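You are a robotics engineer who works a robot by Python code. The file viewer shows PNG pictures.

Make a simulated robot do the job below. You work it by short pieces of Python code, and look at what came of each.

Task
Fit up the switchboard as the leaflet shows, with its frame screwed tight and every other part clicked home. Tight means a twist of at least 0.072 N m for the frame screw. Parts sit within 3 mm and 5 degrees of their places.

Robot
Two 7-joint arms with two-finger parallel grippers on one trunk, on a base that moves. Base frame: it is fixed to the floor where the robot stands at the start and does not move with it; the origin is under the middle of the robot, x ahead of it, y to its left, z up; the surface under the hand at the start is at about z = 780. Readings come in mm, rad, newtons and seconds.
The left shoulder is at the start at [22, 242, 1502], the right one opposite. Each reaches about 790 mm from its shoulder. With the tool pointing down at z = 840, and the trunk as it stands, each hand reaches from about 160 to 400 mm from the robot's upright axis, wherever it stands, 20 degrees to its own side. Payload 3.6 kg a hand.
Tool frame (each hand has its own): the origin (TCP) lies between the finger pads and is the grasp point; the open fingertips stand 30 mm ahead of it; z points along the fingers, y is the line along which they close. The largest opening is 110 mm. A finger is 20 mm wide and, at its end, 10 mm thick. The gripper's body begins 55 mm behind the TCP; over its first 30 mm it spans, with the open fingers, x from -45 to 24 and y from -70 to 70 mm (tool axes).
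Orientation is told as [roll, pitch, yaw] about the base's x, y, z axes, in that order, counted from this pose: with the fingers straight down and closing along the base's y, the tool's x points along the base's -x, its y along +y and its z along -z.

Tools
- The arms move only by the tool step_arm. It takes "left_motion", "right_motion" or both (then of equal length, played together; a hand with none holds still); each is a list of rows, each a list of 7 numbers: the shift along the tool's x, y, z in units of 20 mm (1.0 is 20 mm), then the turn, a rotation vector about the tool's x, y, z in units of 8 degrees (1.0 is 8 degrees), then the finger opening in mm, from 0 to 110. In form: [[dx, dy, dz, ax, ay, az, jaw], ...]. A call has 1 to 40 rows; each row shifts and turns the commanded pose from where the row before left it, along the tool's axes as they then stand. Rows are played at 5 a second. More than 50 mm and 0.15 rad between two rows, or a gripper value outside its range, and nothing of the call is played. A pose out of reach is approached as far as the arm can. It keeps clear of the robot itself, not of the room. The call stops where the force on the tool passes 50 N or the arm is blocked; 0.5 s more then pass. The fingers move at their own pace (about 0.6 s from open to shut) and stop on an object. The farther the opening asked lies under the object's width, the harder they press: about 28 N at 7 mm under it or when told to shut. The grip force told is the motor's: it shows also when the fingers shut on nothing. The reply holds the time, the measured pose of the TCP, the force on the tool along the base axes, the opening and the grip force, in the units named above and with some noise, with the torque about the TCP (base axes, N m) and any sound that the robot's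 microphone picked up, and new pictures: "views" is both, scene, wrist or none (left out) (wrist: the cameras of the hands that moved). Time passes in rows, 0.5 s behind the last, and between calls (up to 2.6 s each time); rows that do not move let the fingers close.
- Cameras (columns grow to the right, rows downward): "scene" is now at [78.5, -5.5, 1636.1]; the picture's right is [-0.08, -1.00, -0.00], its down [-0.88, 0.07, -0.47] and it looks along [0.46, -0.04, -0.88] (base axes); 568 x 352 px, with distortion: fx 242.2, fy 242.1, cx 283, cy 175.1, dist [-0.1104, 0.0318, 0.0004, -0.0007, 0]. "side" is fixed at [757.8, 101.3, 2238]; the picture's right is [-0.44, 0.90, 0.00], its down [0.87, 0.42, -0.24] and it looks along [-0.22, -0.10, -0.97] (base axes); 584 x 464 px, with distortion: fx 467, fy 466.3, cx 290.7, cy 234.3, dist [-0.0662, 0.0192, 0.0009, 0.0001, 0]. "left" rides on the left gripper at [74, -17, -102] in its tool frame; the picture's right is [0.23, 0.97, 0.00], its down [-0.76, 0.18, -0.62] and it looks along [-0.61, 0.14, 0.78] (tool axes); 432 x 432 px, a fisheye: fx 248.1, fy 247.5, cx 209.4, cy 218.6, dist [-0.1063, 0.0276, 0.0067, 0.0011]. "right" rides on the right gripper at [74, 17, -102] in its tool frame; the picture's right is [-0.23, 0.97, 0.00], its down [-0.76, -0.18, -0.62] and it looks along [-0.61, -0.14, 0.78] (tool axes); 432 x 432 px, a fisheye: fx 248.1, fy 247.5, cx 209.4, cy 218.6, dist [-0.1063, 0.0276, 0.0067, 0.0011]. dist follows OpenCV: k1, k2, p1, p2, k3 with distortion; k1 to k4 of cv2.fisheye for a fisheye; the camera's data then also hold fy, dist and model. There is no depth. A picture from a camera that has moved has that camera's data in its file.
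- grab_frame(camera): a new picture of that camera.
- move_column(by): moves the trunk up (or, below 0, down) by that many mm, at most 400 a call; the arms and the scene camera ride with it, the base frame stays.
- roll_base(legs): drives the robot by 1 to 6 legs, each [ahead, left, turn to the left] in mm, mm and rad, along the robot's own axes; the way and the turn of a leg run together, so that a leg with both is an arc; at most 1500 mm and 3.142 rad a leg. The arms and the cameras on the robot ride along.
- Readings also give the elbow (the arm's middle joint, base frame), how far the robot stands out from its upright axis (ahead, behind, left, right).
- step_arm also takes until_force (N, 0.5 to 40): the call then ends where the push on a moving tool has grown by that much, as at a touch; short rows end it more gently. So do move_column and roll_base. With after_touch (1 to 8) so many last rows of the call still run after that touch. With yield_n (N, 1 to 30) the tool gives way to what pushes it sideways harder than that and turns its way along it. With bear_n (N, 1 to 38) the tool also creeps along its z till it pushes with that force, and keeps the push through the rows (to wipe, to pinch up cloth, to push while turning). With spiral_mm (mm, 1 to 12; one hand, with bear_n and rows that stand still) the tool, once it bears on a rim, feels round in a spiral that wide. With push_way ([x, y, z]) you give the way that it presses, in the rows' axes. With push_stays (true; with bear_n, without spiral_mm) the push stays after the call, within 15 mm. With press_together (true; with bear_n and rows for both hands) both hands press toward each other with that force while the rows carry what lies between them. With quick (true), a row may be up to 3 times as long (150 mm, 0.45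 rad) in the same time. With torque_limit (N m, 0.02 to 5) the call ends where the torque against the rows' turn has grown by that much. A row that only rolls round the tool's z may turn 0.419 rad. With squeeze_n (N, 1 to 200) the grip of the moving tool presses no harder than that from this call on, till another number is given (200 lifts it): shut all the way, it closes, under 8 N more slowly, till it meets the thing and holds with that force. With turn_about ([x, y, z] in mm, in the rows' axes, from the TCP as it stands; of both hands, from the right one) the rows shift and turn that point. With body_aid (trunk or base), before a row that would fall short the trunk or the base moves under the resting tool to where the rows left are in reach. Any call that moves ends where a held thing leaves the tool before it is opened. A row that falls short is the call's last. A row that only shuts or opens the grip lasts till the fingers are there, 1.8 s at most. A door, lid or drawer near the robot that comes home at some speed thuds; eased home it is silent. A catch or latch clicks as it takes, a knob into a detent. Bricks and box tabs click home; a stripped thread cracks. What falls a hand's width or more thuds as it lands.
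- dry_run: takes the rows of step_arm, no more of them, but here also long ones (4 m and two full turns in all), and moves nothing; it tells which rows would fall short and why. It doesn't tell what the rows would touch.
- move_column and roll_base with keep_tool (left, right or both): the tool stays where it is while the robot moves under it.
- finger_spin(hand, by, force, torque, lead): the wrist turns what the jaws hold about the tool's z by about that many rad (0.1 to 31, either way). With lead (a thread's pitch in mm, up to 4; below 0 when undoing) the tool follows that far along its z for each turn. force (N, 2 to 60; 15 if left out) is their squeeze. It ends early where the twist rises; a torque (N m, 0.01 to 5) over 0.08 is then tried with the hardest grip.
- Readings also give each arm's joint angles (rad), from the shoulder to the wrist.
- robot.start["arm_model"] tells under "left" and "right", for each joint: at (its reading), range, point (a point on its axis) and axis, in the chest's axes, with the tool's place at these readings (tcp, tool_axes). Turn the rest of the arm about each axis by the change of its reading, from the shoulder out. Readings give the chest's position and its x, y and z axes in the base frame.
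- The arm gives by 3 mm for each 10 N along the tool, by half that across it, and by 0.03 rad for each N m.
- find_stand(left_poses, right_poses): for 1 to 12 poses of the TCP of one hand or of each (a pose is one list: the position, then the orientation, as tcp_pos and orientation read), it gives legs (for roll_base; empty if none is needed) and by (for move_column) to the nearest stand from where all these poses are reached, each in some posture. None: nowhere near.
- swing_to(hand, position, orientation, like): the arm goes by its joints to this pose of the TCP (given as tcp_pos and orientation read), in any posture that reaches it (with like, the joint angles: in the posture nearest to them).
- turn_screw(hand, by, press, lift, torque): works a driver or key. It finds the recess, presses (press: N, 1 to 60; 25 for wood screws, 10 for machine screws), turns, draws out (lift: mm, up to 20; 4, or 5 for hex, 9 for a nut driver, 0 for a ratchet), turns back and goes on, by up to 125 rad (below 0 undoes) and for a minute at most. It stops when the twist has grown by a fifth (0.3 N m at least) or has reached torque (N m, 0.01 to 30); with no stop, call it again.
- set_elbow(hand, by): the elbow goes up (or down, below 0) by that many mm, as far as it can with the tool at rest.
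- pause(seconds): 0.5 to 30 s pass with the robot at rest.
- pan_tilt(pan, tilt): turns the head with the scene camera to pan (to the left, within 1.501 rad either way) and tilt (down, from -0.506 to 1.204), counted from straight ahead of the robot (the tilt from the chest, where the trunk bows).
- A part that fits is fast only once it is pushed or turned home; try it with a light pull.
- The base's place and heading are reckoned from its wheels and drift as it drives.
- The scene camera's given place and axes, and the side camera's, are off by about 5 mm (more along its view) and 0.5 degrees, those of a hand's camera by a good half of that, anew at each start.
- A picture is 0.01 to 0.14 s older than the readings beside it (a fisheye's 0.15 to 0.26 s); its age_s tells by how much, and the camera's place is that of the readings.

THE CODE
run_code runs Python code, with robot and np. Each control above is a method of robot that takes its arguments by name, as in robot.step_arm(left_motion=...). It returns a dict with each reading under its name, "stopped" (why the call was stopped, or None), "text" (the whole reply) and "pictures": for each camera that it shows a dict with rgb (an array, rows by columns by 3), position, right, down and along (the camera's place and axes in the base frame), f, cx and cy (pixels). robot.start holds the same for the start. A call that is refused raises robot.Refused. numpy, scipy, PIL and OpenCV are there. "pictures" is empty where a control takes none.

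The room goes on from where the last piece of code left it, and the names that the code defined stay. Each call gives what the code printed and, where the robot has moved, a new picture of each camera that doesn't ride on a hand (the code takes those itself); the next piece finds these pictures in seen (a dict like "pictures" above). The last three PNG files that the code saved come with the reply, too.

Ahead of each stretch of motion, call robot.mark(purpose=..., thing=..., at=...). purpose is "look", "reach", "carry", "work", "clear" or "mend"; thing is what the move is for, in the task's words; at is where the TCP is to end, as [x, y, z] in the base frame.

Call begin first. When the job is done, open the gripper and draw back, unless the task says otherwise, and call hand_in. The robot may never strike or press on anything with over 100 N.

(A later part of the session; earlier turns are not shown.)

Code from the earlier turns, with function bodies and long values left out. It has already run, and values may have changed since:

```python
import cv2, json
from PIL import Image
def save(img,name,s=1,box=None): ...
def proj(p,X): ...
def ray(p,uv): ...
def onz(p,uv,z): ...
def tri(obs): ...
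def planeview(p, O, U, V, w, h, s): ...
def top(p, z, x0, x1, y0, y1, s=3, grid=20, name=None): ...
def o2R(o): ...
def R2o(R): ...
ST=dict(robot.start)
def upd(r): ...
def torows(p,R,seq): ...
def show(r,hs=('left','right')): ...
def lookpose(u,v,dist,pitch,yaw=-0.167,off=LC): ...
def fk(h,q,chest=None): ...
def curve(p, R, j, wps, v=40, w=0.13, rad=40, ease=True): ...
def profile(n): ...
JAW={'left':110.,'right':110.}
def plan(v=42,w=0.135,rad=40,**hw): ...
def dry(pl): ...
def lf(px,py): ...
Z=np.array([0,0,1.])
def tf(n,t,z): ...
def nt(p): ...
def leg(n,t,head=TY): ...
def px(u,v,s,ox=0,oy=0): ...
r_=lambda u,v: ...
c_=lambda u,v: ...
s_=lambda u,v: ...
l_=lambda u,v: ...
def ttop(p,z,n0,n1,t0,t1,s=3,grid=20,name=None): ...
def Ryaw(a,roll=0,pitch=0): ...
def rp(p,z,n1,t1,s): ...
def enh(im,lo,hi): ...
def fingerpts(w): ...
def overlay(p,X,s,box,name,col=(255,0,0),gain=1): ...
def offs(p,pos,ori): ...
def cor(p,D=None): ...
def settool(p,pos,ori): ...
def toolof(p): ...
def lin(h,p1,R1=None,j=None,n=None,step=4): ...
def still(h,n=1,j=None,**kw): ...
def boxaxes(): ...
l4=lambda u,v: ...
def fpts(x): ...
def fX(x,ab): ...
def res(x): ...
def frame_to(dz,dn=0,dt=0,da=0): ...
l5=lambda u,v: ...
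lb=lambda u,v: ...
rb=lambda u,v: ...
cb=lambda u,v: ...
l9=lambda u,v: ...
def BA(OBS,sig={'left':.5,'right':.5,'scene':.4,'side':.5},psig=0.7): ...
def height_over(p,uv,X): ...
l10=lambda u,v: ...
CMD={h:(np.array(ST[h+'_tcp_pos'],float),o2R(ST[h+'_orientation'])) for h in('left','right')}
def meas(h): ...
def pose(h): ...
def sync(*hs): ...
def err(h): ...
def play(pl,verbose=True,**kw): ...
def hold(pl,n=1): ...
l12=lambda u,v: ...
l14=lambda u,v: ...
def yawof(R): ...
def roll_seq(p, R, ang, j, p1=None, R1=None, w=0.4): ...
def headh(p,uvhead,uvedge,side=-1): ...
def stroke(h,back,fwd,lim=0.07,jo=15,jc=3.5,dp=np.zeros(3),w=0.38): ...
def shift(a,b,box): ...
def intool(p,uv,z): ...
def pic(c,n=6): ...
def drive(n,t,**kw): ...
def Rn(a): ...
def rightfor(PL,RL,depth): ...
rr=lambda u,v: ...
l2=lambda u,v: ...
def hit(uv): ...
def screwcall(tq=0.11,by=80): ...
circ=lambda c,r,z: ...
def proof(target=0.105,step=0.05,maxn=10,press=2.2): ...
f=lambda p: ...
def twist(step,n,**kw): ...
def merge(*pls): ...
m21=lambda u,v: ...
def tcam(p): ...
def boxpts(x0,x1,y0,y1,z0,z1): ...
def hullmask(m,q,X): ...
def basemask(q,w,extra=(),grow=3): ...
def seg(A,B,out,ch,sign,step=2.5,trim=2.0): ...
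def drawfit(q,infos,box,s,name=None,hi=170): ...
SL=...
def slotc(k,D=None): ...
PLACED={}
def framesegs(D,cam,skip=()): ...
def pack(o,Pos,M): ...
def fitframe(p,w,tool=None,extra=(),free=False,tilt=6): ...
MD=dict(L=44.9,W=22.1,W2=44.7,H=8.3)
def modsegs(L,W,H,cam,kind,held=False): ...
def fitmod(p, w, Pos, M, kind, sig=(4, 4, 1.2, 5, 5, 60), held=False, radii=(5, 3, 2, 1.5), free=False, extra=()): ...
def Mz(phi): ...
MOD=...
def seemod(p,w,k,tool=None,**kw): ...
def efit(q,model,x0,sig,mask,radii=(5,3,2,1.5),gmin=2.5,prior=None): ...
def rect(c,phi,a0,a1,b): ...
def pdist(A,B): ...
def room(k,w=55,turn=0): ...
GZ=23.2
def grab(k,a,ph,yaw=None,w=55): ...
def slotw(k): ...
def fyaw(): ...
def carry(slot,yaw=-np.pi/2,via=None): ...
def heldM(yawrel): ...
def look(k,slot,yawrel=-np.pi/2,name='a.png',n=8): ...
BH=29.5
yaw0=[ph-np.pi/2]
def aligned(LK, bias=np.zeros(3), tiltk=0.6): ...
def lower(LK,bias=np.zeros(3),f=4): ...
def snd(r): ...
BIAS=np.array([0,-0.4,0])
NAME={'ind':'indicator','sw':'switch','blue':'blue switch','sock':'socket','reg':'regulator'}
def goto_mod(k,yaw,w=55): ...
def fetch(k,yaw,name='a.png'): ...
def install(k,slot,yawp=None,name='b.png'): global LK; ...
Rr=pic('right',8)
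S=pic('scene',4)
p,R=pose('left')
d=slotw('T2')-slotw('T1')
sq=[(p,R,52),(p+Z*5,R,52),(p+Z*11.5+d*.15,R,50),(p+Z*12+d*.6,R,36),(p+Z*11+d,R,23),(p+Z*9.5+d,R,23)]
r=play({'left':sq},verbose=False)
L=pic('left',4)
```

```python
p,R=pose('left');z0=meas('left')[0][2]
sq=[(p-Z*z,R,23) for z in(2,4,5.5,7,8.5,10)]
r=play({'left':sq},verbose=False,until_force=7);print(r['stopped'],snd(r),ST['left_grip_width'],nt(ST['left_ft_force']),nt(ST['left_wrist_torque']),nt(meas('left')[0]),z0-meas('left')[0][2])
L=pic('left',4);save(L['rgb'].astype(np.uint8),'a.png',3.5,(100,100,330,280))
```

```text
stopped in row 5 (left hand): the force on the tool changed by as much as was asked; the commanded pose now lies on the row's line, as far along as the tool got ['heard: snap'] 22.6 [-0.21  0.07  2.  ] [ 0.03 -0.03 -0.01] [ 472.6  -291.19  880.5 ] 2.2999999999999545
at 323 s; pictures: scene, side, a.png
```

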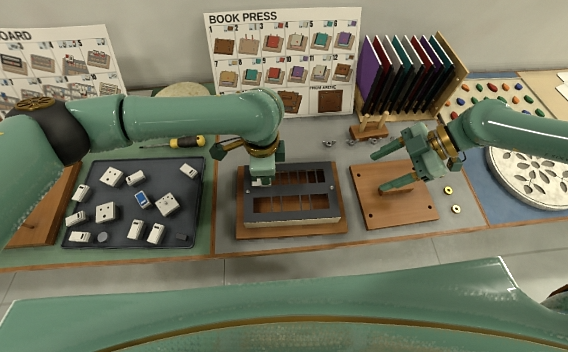

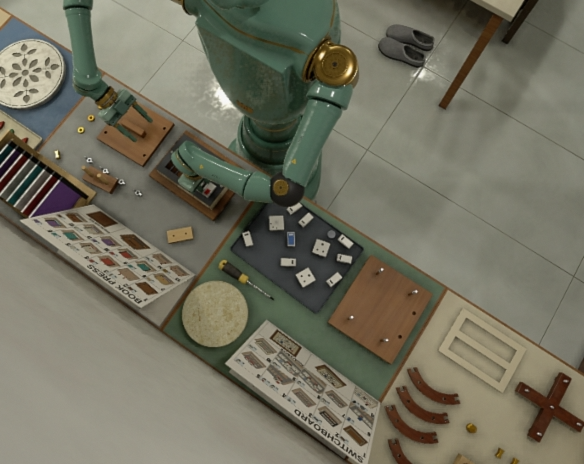

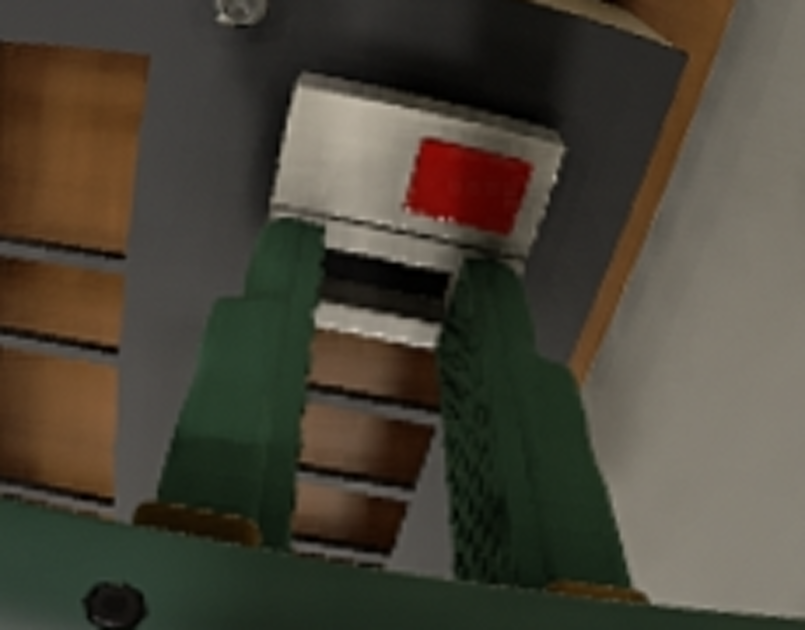

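```python
for k,m in MOD.items():
    if not m.get('gone'):
        y=m['phi']-np.pi/2;y=(y+4.4)%(2*np.pi)-4.4
        print(k,nt(m['p'])[:2],'phi',round(np.degrees(m['phi'])),'yaw',round(y,2),'turn',round(y+np.pi/2,2),room(k))
print(ST['left_joint angles'])
for k in SL:print(k,nt(slotw(k)))
```

```text
Sa [520.3  63. ] phi 122 yaw 0.56 turn 2.13 [(15.9, 'K1'), (47.1, 'BLUE')]
Sb [528.27 -84.86] phi -130 yaw -3.84 turn -2.26 [(66.5, 'REG'), (72.0, 'REG')]
Sc [488.67 208.97] phi -18 yaw -1.89 turn -0.32 [(26.1, 'K1'), (24.4, 'Sd')]
Sd [415.56 200.89] phi -70 yaw -2.79 turn -1.22 [(17.8, 'K2'), (30.8, 'Se')]
Se [368.2  175.21] phi -97 yaw -3.27 turn -1.7 [(26.7, 'K2'), (15.8, 'Sd')]
Sf [378.17  31.34] phi -12 yaw -1.79 turn -0.22 [(13.8, 'BLUE'), (29.8, 'Sg')]
Sg [363.1 -19.6] phi -18 yaw -1.89 turn -0.32 [(6.2, 'REG'), (30.2, 'Sf')]
BLUE [454.6  29.5] phi -145 yaw -4.09 turn -2.52 [(12.1, 'REG'), (23.9, 'Sa')]
K1 [532.  131.5] phi 153 yaw 1.1 turn 2.67 [(34.2, 'Sc'), (41.0, 'Sa')]
K2 [427.5 122.5] phi -167 yaw 1.8 turn 3.37 [(30.5, 'Se'), (35.1, 'K1')]
REG [436.3 -38.5] phi 36 yaw -0.93 turn 0.64 [(23.1, 'BLUE'), (24.7, 'Sg')]
[1.325, 0.241, -1.686, 1.655, 1.723, -1.686, 0.377]
T1 [ 473.17 -269.17  841.2 ]
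T2 [ 472.52 -291.66  841.2 ]
T3 [ 471.86 -314.15  841.2 ]
T4 [ 471.21 -336.64  841.2 ]
T5 [ 470.56 -359.13  841.2 ]
T6 [ 469.91 -381.62  841.2 ]
T7 [ 469.25 -404.11  841.2 ]
T8 [ 468.6 -426.6  841.2]
B1 [ 405.07 -278.45  841.2 ]
B2 [ 404.09 -312.18  841.2 ]
B3 [ 403.11 -345.92  841.2 ]
B4 [ 402.14 -379.65  841.2 ]
B5 [ 401.16 -413.39  841.2 ]
at 323 s; pictures: none, as the robot has not moved
```

```python
def goto_mod(k,yaw,w=55):
    m=MOD[k];p,R=pose('left');Rk=Ryaw(yaw);hv=m['p']+Z*50;y0=yaw0[0];held=JAW['left']==30
    up=np.array([p[0],p[1],max(p[2]+25,909.)]);fr=min(.7,max(.3,(-170-nt(up)[1])/(nt(hv)[1]-nt(up)[1])));mid=up+(hv-up)*fr;mid[2]=897
    pl=plan(v=42,w=0.145,rad=20,left=[(up,R,w if held else JAW['left']+4),(mid,Ryaw(y0+(yaw-y0)*fr),w),(hv+Z*8,Rk,w),(hv,Rk,w)])
    if held:pl['left']=[(p,R,w)]+[(a,b,w) for a,b,c in pl['left']]
    hold(pl,1)
    d=dry(pl)
    if d!='every row is in reach':print(d);return None
    robot.mark(purpose='reach',thing=NAME[m['kind']],at=(m['p']+Z*GZ).tolist())
    r=play(pl,verbose=False);yaw0[0]=yaw;print('reached',len(pl['left']),'rows; err',*err('left'),r['stopped'],snd(r));return r
fetch('Sf',-1.79)
```

```text
reached 12 rows; err [-0.35  1.07  0.  ] [-0.33 -6.07 -2.32] None []
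seen [375.    32.97 814.2 ] [-3.45  0.91 -0.8   0.38  0.15 -0.26] 53 0.09
grip 43.8 27.5 F [ 1.22 -0.03  0.7 ] err [-0.4  0.8 -1.2] [ 0.    0.   -4.05] None
at 327 s; pictures: scene, side, a.png
```

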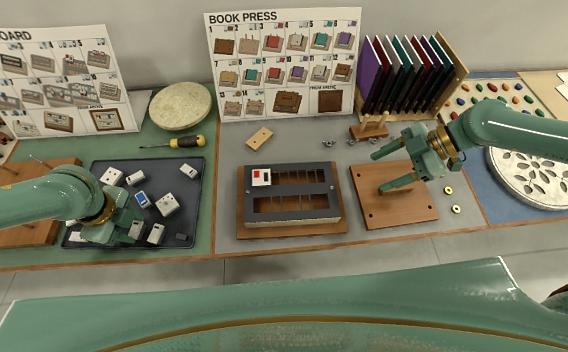

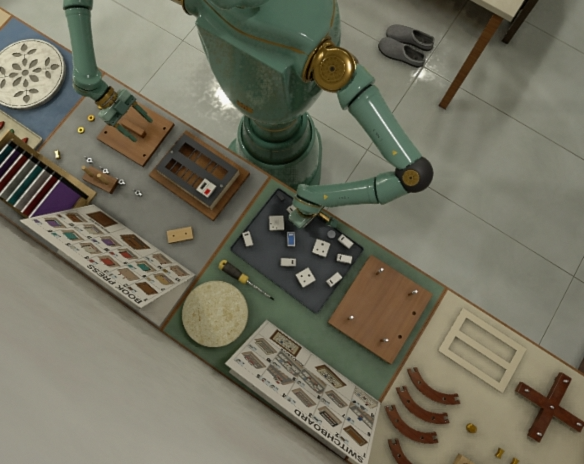

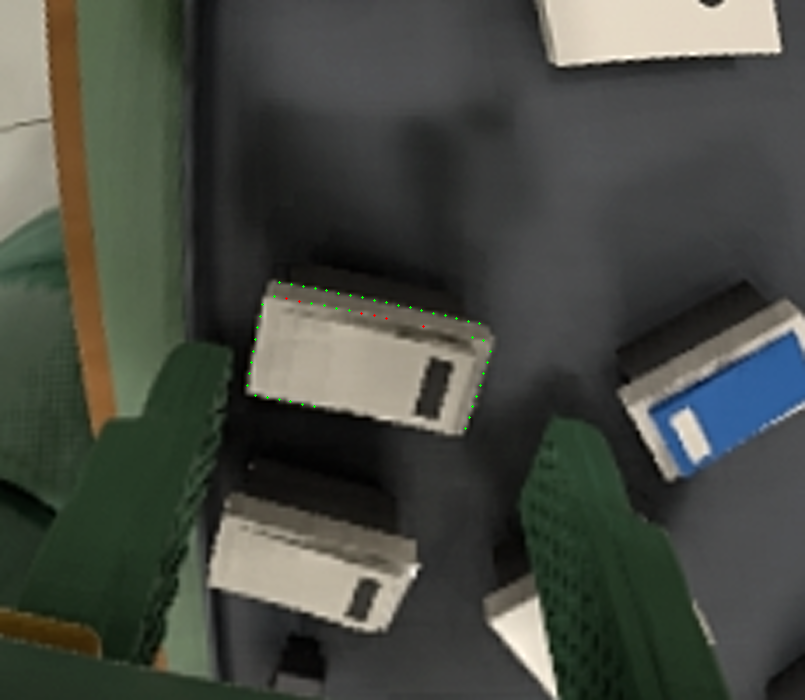

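```python
robot.mark(purpose='carry',thing=NAME['sw'],at=(slotw('T3')+Z*31).tolist())
r=carry('T3',-np.pi/2);print(snd(r))
LK=look('Sf','T3',MOD['Sf']['rel'],'b.png')
```

```text
carried 14 rows; w 43.8 err [-1.37  0.16 -0.3 ] [  0.83  -5.03 -10.21] None
[]
in hand [-1.43  0.   23.09] [-1.62  0.09  0.15] 24 0.18 | frame [ 1.29 -0.45  0.7   1.52  1.84  9.81] 211 0.16
slot minus foot (n,t,z) [  1.     1.33 -15.22] module tilt/yaw vs frame (mrad) [-3.14 -1.74 -9.67]
at 330 s; pictures: scene, side, b.png
```

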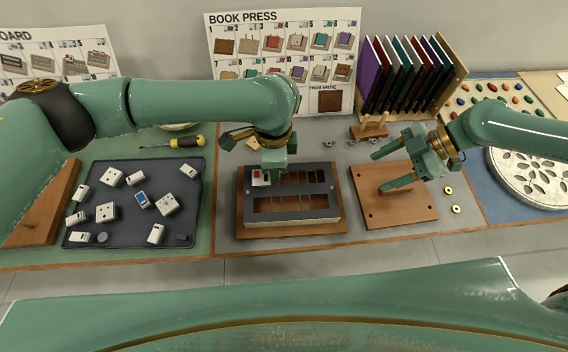

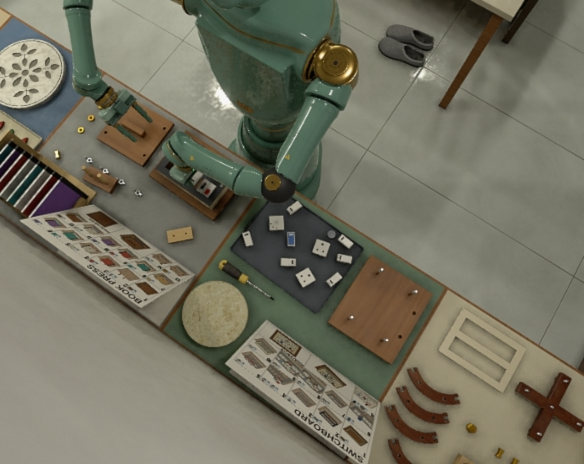

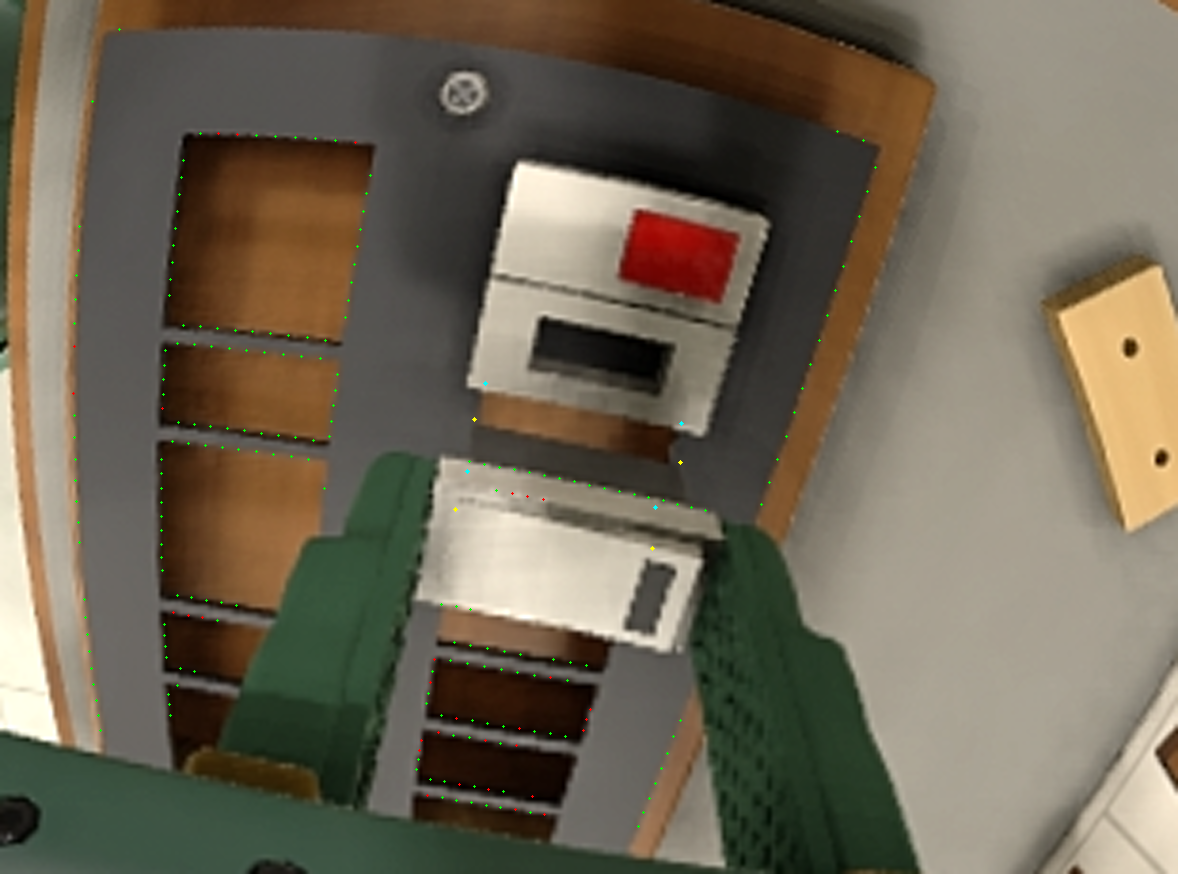

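```python
robot.mark(purpose='work',thing=NAME['sw'],at=(slotw('T3')+Z*31).tolist())
dep,r=lower(LK,BIAS)
if 'snap' in r['text']:PLACED['T3']='Sf'
L=pic('left',4);save(L['rgb'].astype(np.uint8),'a.png',3.5,(100,100,330,280))
```

```text
depth 22.9 of 21.1; F [0.23 2.76 4.2 ] T [ 0.04 -0.05  0.  ] | stopped in row 9 (left hand): the force on the tool changed by as much as was asked; the commanded pose now lies on the row's line, as far along as the tool got ['heard: snap']
at 333 s; pictures: scene, side, a.png
```

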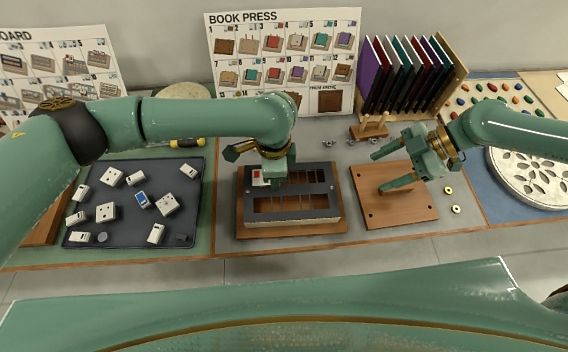

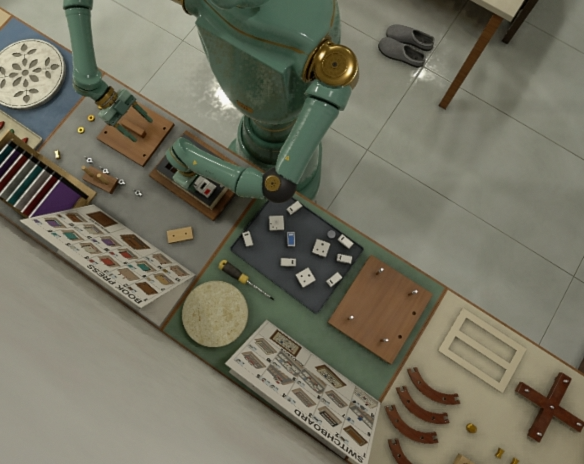

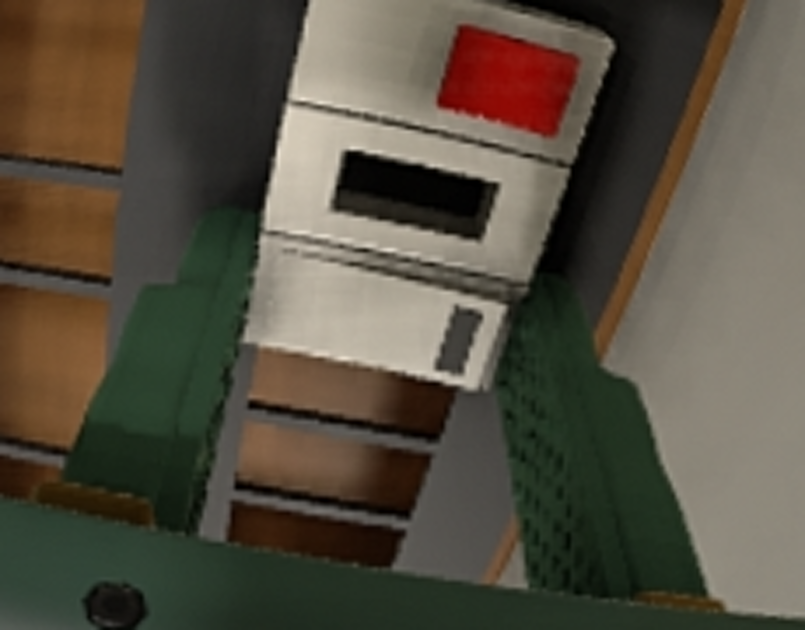

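```python
BIAS=np.array([0,-.15,0])
def install(k,slot,yawp=-np.pi/2,name='b.png'):
    m=MOD[k]
    assert abs((yawp-m['rel']+np.pi)%(2*np.pi)-np.pi)<1e-3
    robot.mark(purpose='carry',thing=NAME[m['kind']],at=(slotw(slot)+Z*31).tolist())
    r=carry(slot,yawp);assert r is not None and not r['stopped'];print(snd(r))
    global LK
    LK=look(k,slot,m['rel'],name)
    assert LK['i1']['n']>=18 and LK['i2']['n']>=60 and LK['i2']['mad']<.25 and LK['i1']['mad']<.35 and np.abs(LK['d'][:2]).max()<6 and -20<LK['d'][2]<-10
    robot.mark(purpose='work',thing=NAME[m['kind']],at=(slotw(slot)+Z*31).tolist())
    dep,r=lower(LK,BIAS)
    if 'snap' in r['text']:PLACED[slot]=k
    return dep,r
def after(name='c.png'):
    L=pic('left',4);save(L['rgb'].astype(np.uint8),name,2.8,(60,40,370,280))
fetch('Sg',-1.89);install('Sg','T4');after()
```

```text
reached 13 rows; err [0.38 0.76 2.2 ] [-0.95  6.64 -1.07] None []
seen [362.08 -19.81 813.58] [-0.91 -0.52 -1.42  0.28 -0.04 -5.51] 57 0.15
grip 44.1 28.1 F [-0.79 -0.11 -0.2 ] err [ 0.81  0.89 -0.08] [ 1.93  5.68 -0.55] None
carried 14 rows; w 44.1 err [1.05 0.28 0.4 ] [ 1.   -0.03 -2.2 ] None
[]
in hand [-0.67 -0.   23.24] [1.49 0.08 0.23] 23 0.07 | frame [-0.09 -0.43 -0.08  1.1  -0.4   3.03] 231 0.15
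slot minus foot (n,t,z) [ -0.13   0.29 -15.82] module tilt/yaw vs frame (mrad) [ 0.39  0.49 -2.8 ]
depth 19.9 of 21.1; F [0.05 2.53 2.6 ] T [-0.02  0.14 -0.05] | stopped in row 10 (left hand): the force on the tool changed by as much as was asked; the commanded pose now lies on the row's line, as far along as the tool got ['heard: snap']
at 343 s; pictures: scene, side, a.png, b.png, c.png
```

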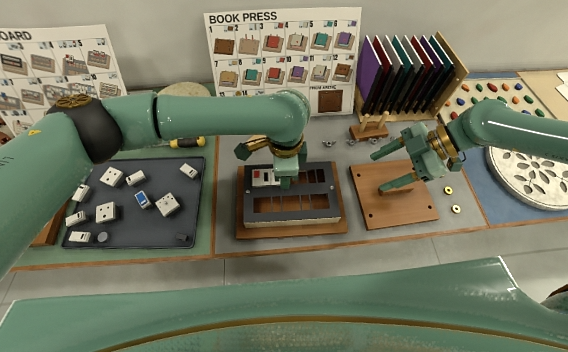

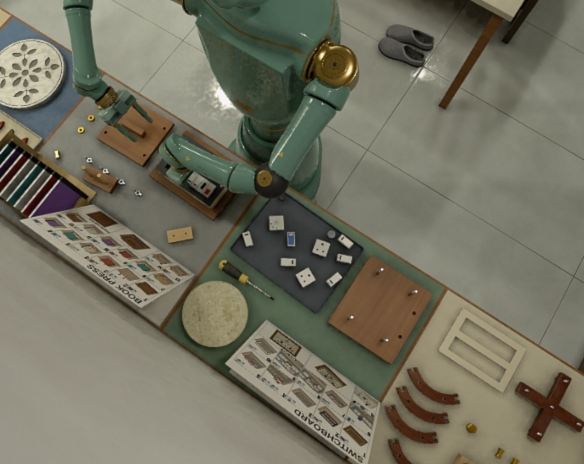

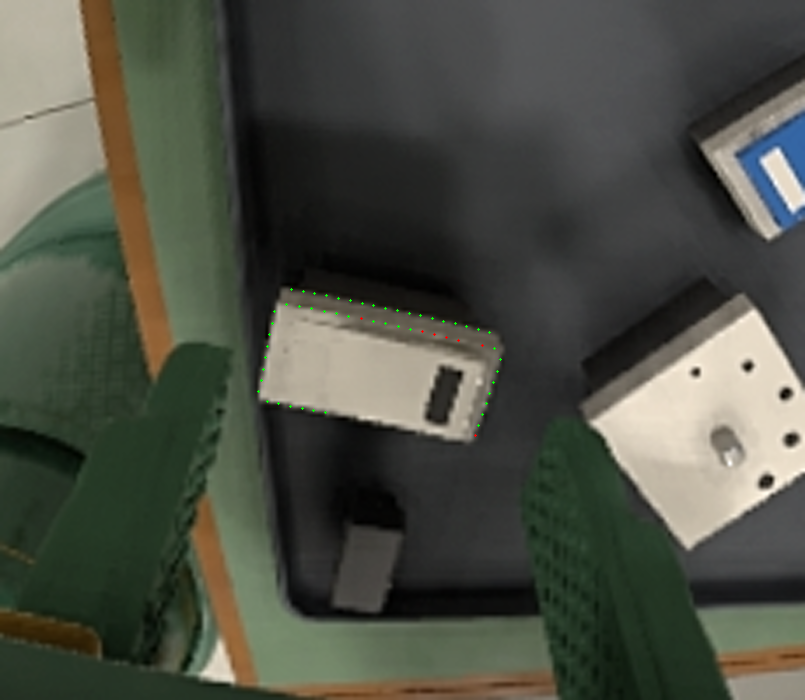

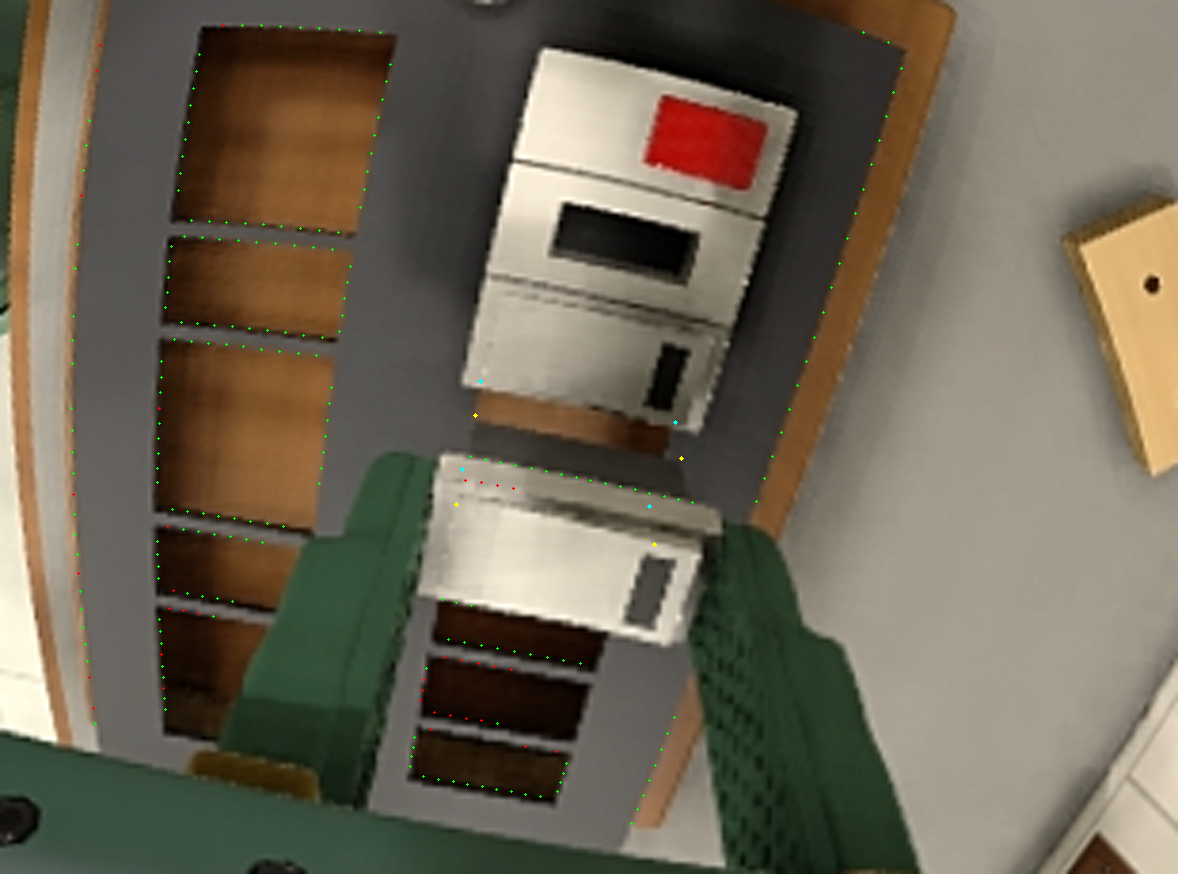

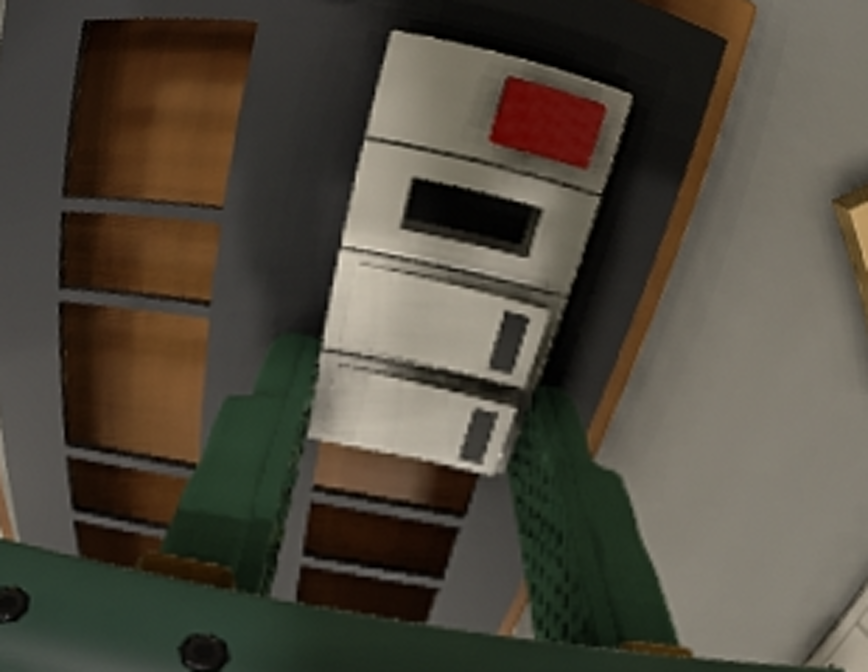

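```python
BIAS=np.array([0,0.,0])
fetch('Sc',-1.89);install('Sc','T5');after()
```

```text
reached 18 rows; err [-2.35 -0.7  -1.7 ] [5.03 2.58 9.12] None []
seen [488.19 210.91 814.56] [-1.06  1.7  -0.44 -0.48  0.19  4.48] 58 0.18
grip 43.9 27.9 F [ 0.03 -0.2   0.3 ] err [-2.93 -1.58 -0.66] [ 2.86 -0.91  6.63] None
carried 19 rows; w 43.9 err [-1.33 -1.37 -3.8 ] [ 0.95 -2.03  4.8 ] None
[]
in hand [-0.55  0.   23.05] [-0.34  0.15  0.21] 23 0.13 | frame [ 1.61  2.16  2.34  1.88  1.22 -2.82] 228 0.13
slot minus foot (n,t,z) [  1.6    2.61 -13.67] module tilt/yaw vs frame (mrad) [-2.21 -1.08  3.04]
depth 21.0 of 21.1; F [ 0.89 -2.8   1.3 ] T [0.02 0.05 0.  ] | stopped in row 9 (left hand): the force on the tool changed by as much as was asked; the commanded pose now lies on the row's line, as far along as the tool got ['heard: snap']
at 356 s; pictures: scene, side, a.png, b.png, c.png
```

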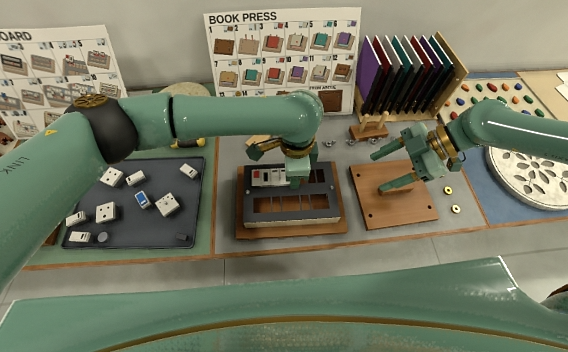

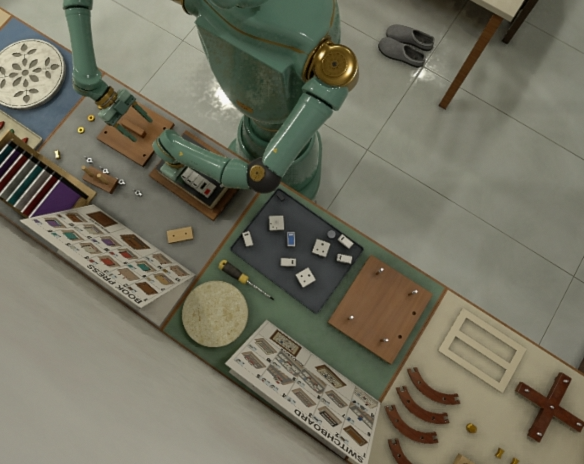

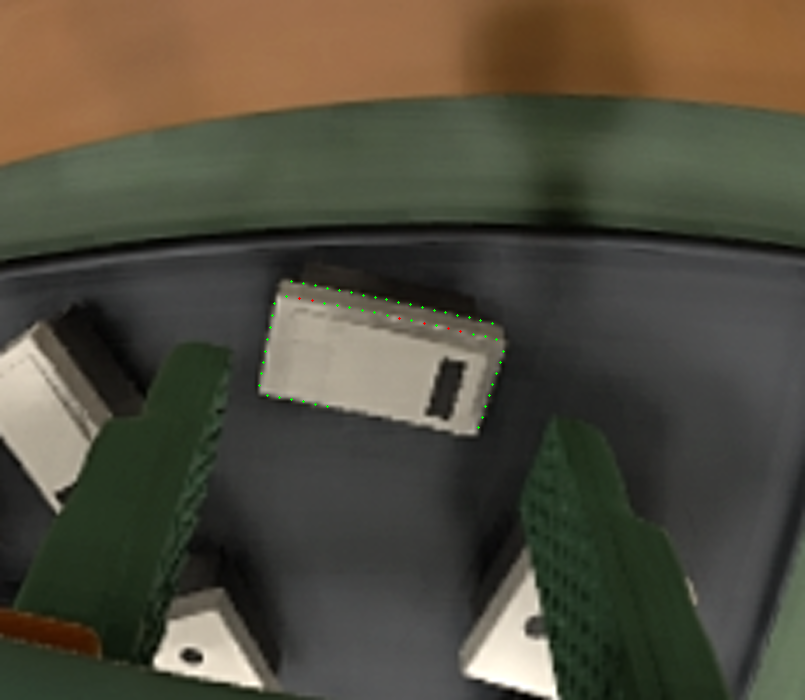

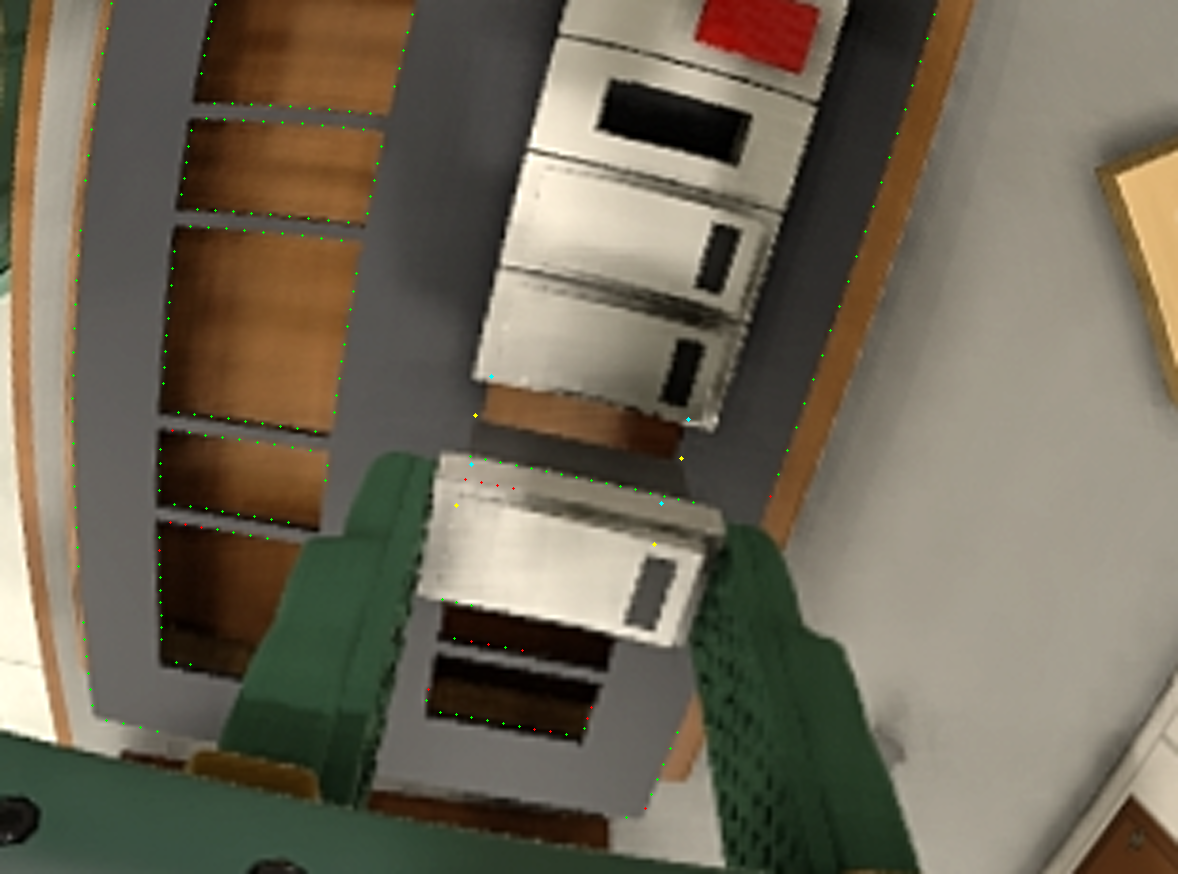

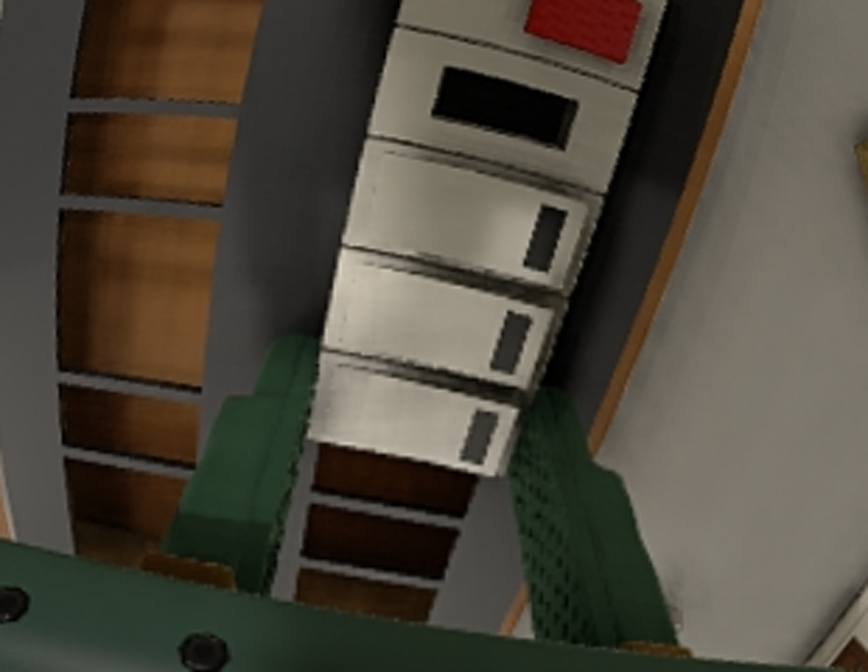

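```python
BIAS=np.array([0,-.1,0])
fetch('Sd',-2.79);install('Sd','T7');after()
```

```text
reached 19 rows; err [2.8  2.35 1.8 ] [ 0.35 -0.94 -1.19] None []
seen [409.98 199.13 813.65] [-0.28 -5.85 -1.35  0.68  0.19 37.6 ] 53 0.17
grip 44.3 27.7 F [ 0.42 -0.14  0.  ] err [2.84 1.13 2.15] [-0.21  3.16 -5.79] None
carried 20 rows; w 44.3 err [-0.89  0.09  1.  ] [-1.93  2.07 -8.21] None
[]
in hand [-0.42 -0.   23.23] [1.28 0.19 0.44] 24 0.18 | frame [-0.26 -0.38 -1.19  8.29 -0.49 13.17] 231 0.12
slot minus foot (n,t,z) [  0.48   0.31 -17.41] module tilt/yaw vs frame (mrad) [ -7.01   0.68 -12.73]
depth 19.7 of 21.1; F [-3.1  2.   0.1] T [-0.3  -0.17  0.03] | stopped in row 10 (left hand): the force on the tool changed by as much as was asked; the commanded pose now lies on the row's line, as far along as the tool got ['heard: snap']
at 369 s; pictures: scene, side, a.png, b.png, c.png
```

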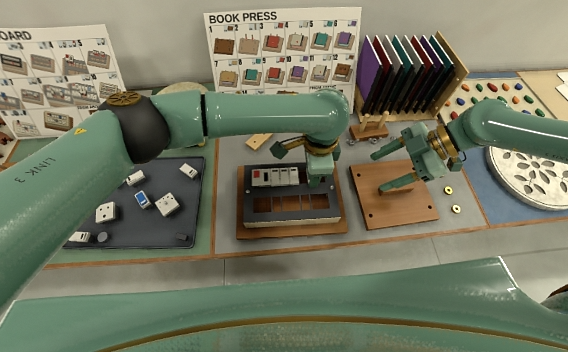

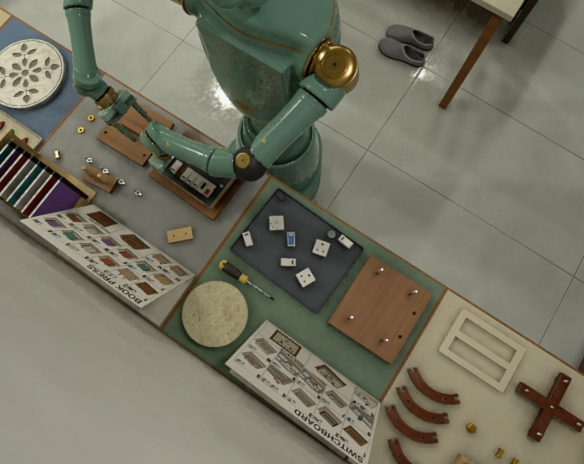

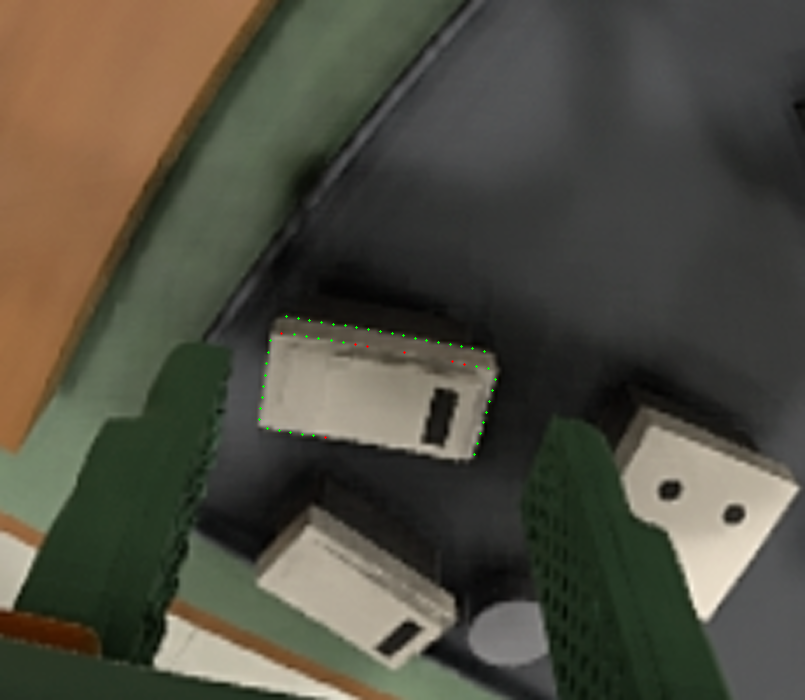

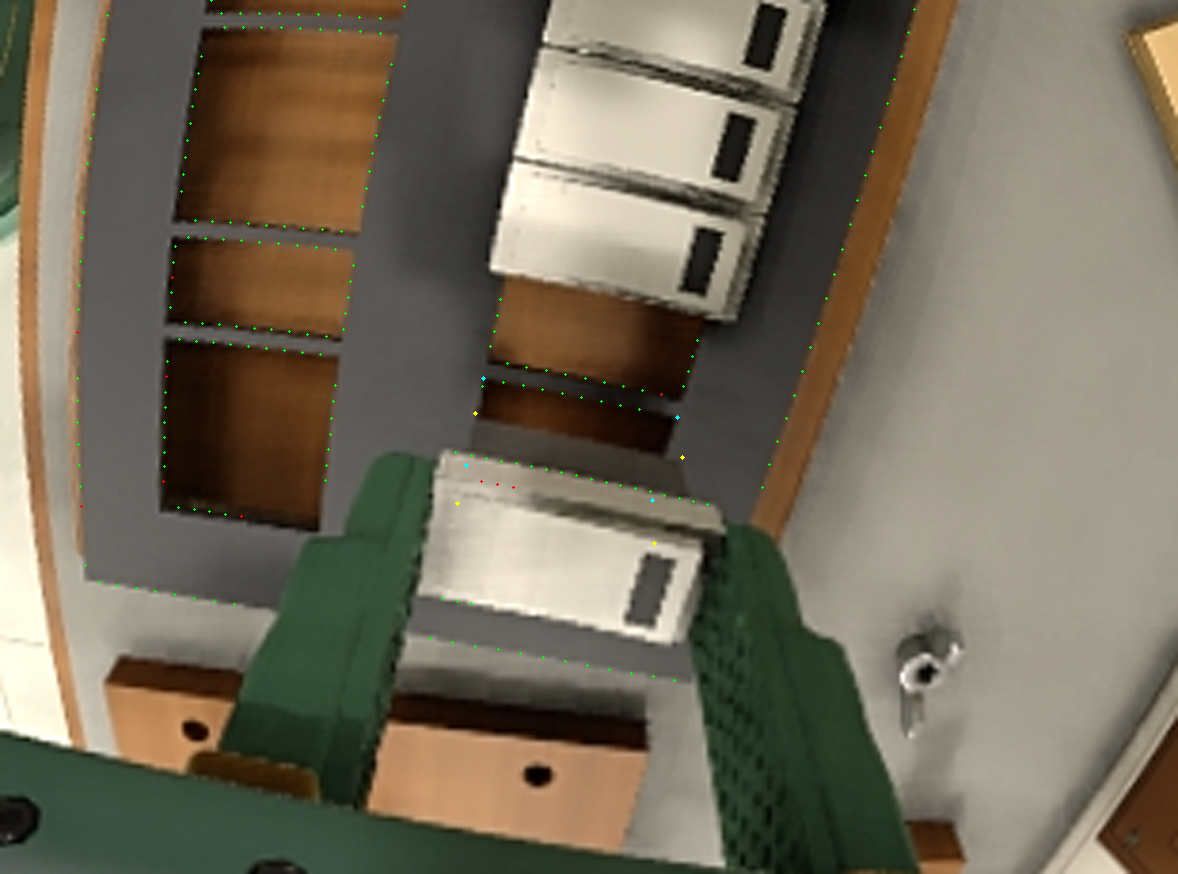

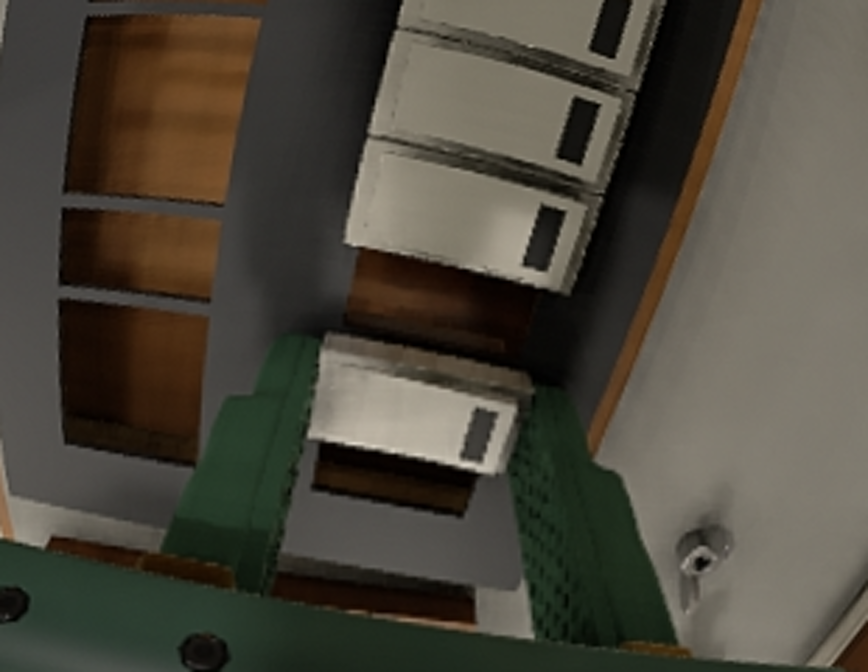

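```python
def goto_mod(k,yaw,w=55):
    m=MOD[k];p,R=pose('left');Rk=Ryaw(yaw);hv=m['p']+Z*50;y0=yaw0[0];held=JAW['left']==30
    up=np.array([p[0],p[1],max(p[2]+25,909.)]);fr=min(.7,max(.3,(-170-nt(up)[1])/(nt(hv)[1]-nt(up)[1])));mid=up+(hv-up)*fr;mid[2]=897
    pl=plan(v=44,w=0.145,rad=20,left=[(up,R,w if held else JAW['left']+4),(mid,Ryaw(y0+(yaw-y0)*fr),w),(hv+Z*8,Rk,w),(hv,Rk,w)])
    if held:pl['left']=[(a,b,w) for a,b,c in pl['left']]
    hold(pl,1)
    d=dry(pl)
    if d!='every row is in reach':print(d);return None
    if held and np.linalg.norm(ST['left_wrist_torque'])>.2:
        robot.mark(purpose='clear',thing=NAME[MOD[list(PLACED.values())[-1]]['kind']],at=p.tolist())
        r=play({'left':[(p,R,w)]},verbose=False);print('released',snd(r),nt(ST['left_ft_force']),nt(ST['left_wrist_torque']))
        if 'pop' in r['text']:return None
    elif held:pl['left']=[(p,R,w)]+pl['left']
    robot.mark(purpose='reach',thing=NAME[m['kind']],at=(m['p']+Z*GZ).tolist())
    r=play(pl,verbose=False);yaw0[0]=yaw;print('reached',len(pl['left']),'rows; err',*err('left'),r['stopped'],snd(r))
    return None if 'pop' in r['text'] else r
def fetch(k,yaw,name='a.png'):
    m=MOD[k];rel=yaw-m['phi'];rel=np.round(rel/(np.pi/2))*np.pi/2
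    r=goto_mod(k,m['phi']+rel);assert r is not None and not r['stopped']
    Lp=pic('left',6);a,ph,x,inf,q=seemod(Lp,55,k,tool=CMD['left'],radii=(8,5,3,1.5));print('seen',nt(a),x,inf['n'],round(inf['mad'],2));m['pic']=Lp
    drawfit(q,[inf],(100,60,330,260),3.5,name,hi=230)
    assert inf['n']>=35 and inf['mad']<.3 and np.abs(x[:3]).max()<9 and abs(x[5])<90
    ph=m['phi']+x[5]/1000;r=grab(k,a,ph,ph+rel);yaw0[0]=ph+rel;m['rel']=rel
    assert 42<ST['left_grip_width']<47
MOD['Se']['p']=MOD['Se']['p']+tf(-4,-1,-1)
fetch('Se',-3.27);install('Se','T8');after()
```

```text
released [] [-0.69  0.61  0.4 ] [-0.01 -0.01 -0.02]
reached 18 rows; err [-1.9   1.51  0.7 ] [4.35 2.46 3.05] None []
seen [366.21 173.34 813.82] [ 0.61  2.11 -0.18 -0.94 -0.26  7.96] 58 0.14
grip 44.1 28.1 F [ 0.01 -0.1   0.9 ] err [0.14 1.53 1.98] [5.69 5.35 2.08] None
carried 20 rows; w 44.1 err [ 2.2   0.51 -0.5 ] [-0.06 -2.   -1.2 ] None
[]
in hand [-1.03 -0.   23.26] [ 1.75 -0.13 -0.19] 22 0.09 | frame [-0.94  0.1   1.32  2.68 -1.32  4.14] 180 0.12
slot minus foot (n,t,z) [ -0.63   1.18 -14.59] module tilt/yaw vs frame (mrad) [-0.92  1.18 -4.33]
depth 21.2 of 21.1; F [ 2.48  0.34 -1.  ] T [-0.04  0.09 -0.04] | stopped in row 9 (left hand): the force on the tool changed by as much as was asked; the commanded pose now lies on the row's line, as far along as the tool got ['heard: snap']
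at 382 s; pictures: scene, side, a.png, b.png, c.png
```

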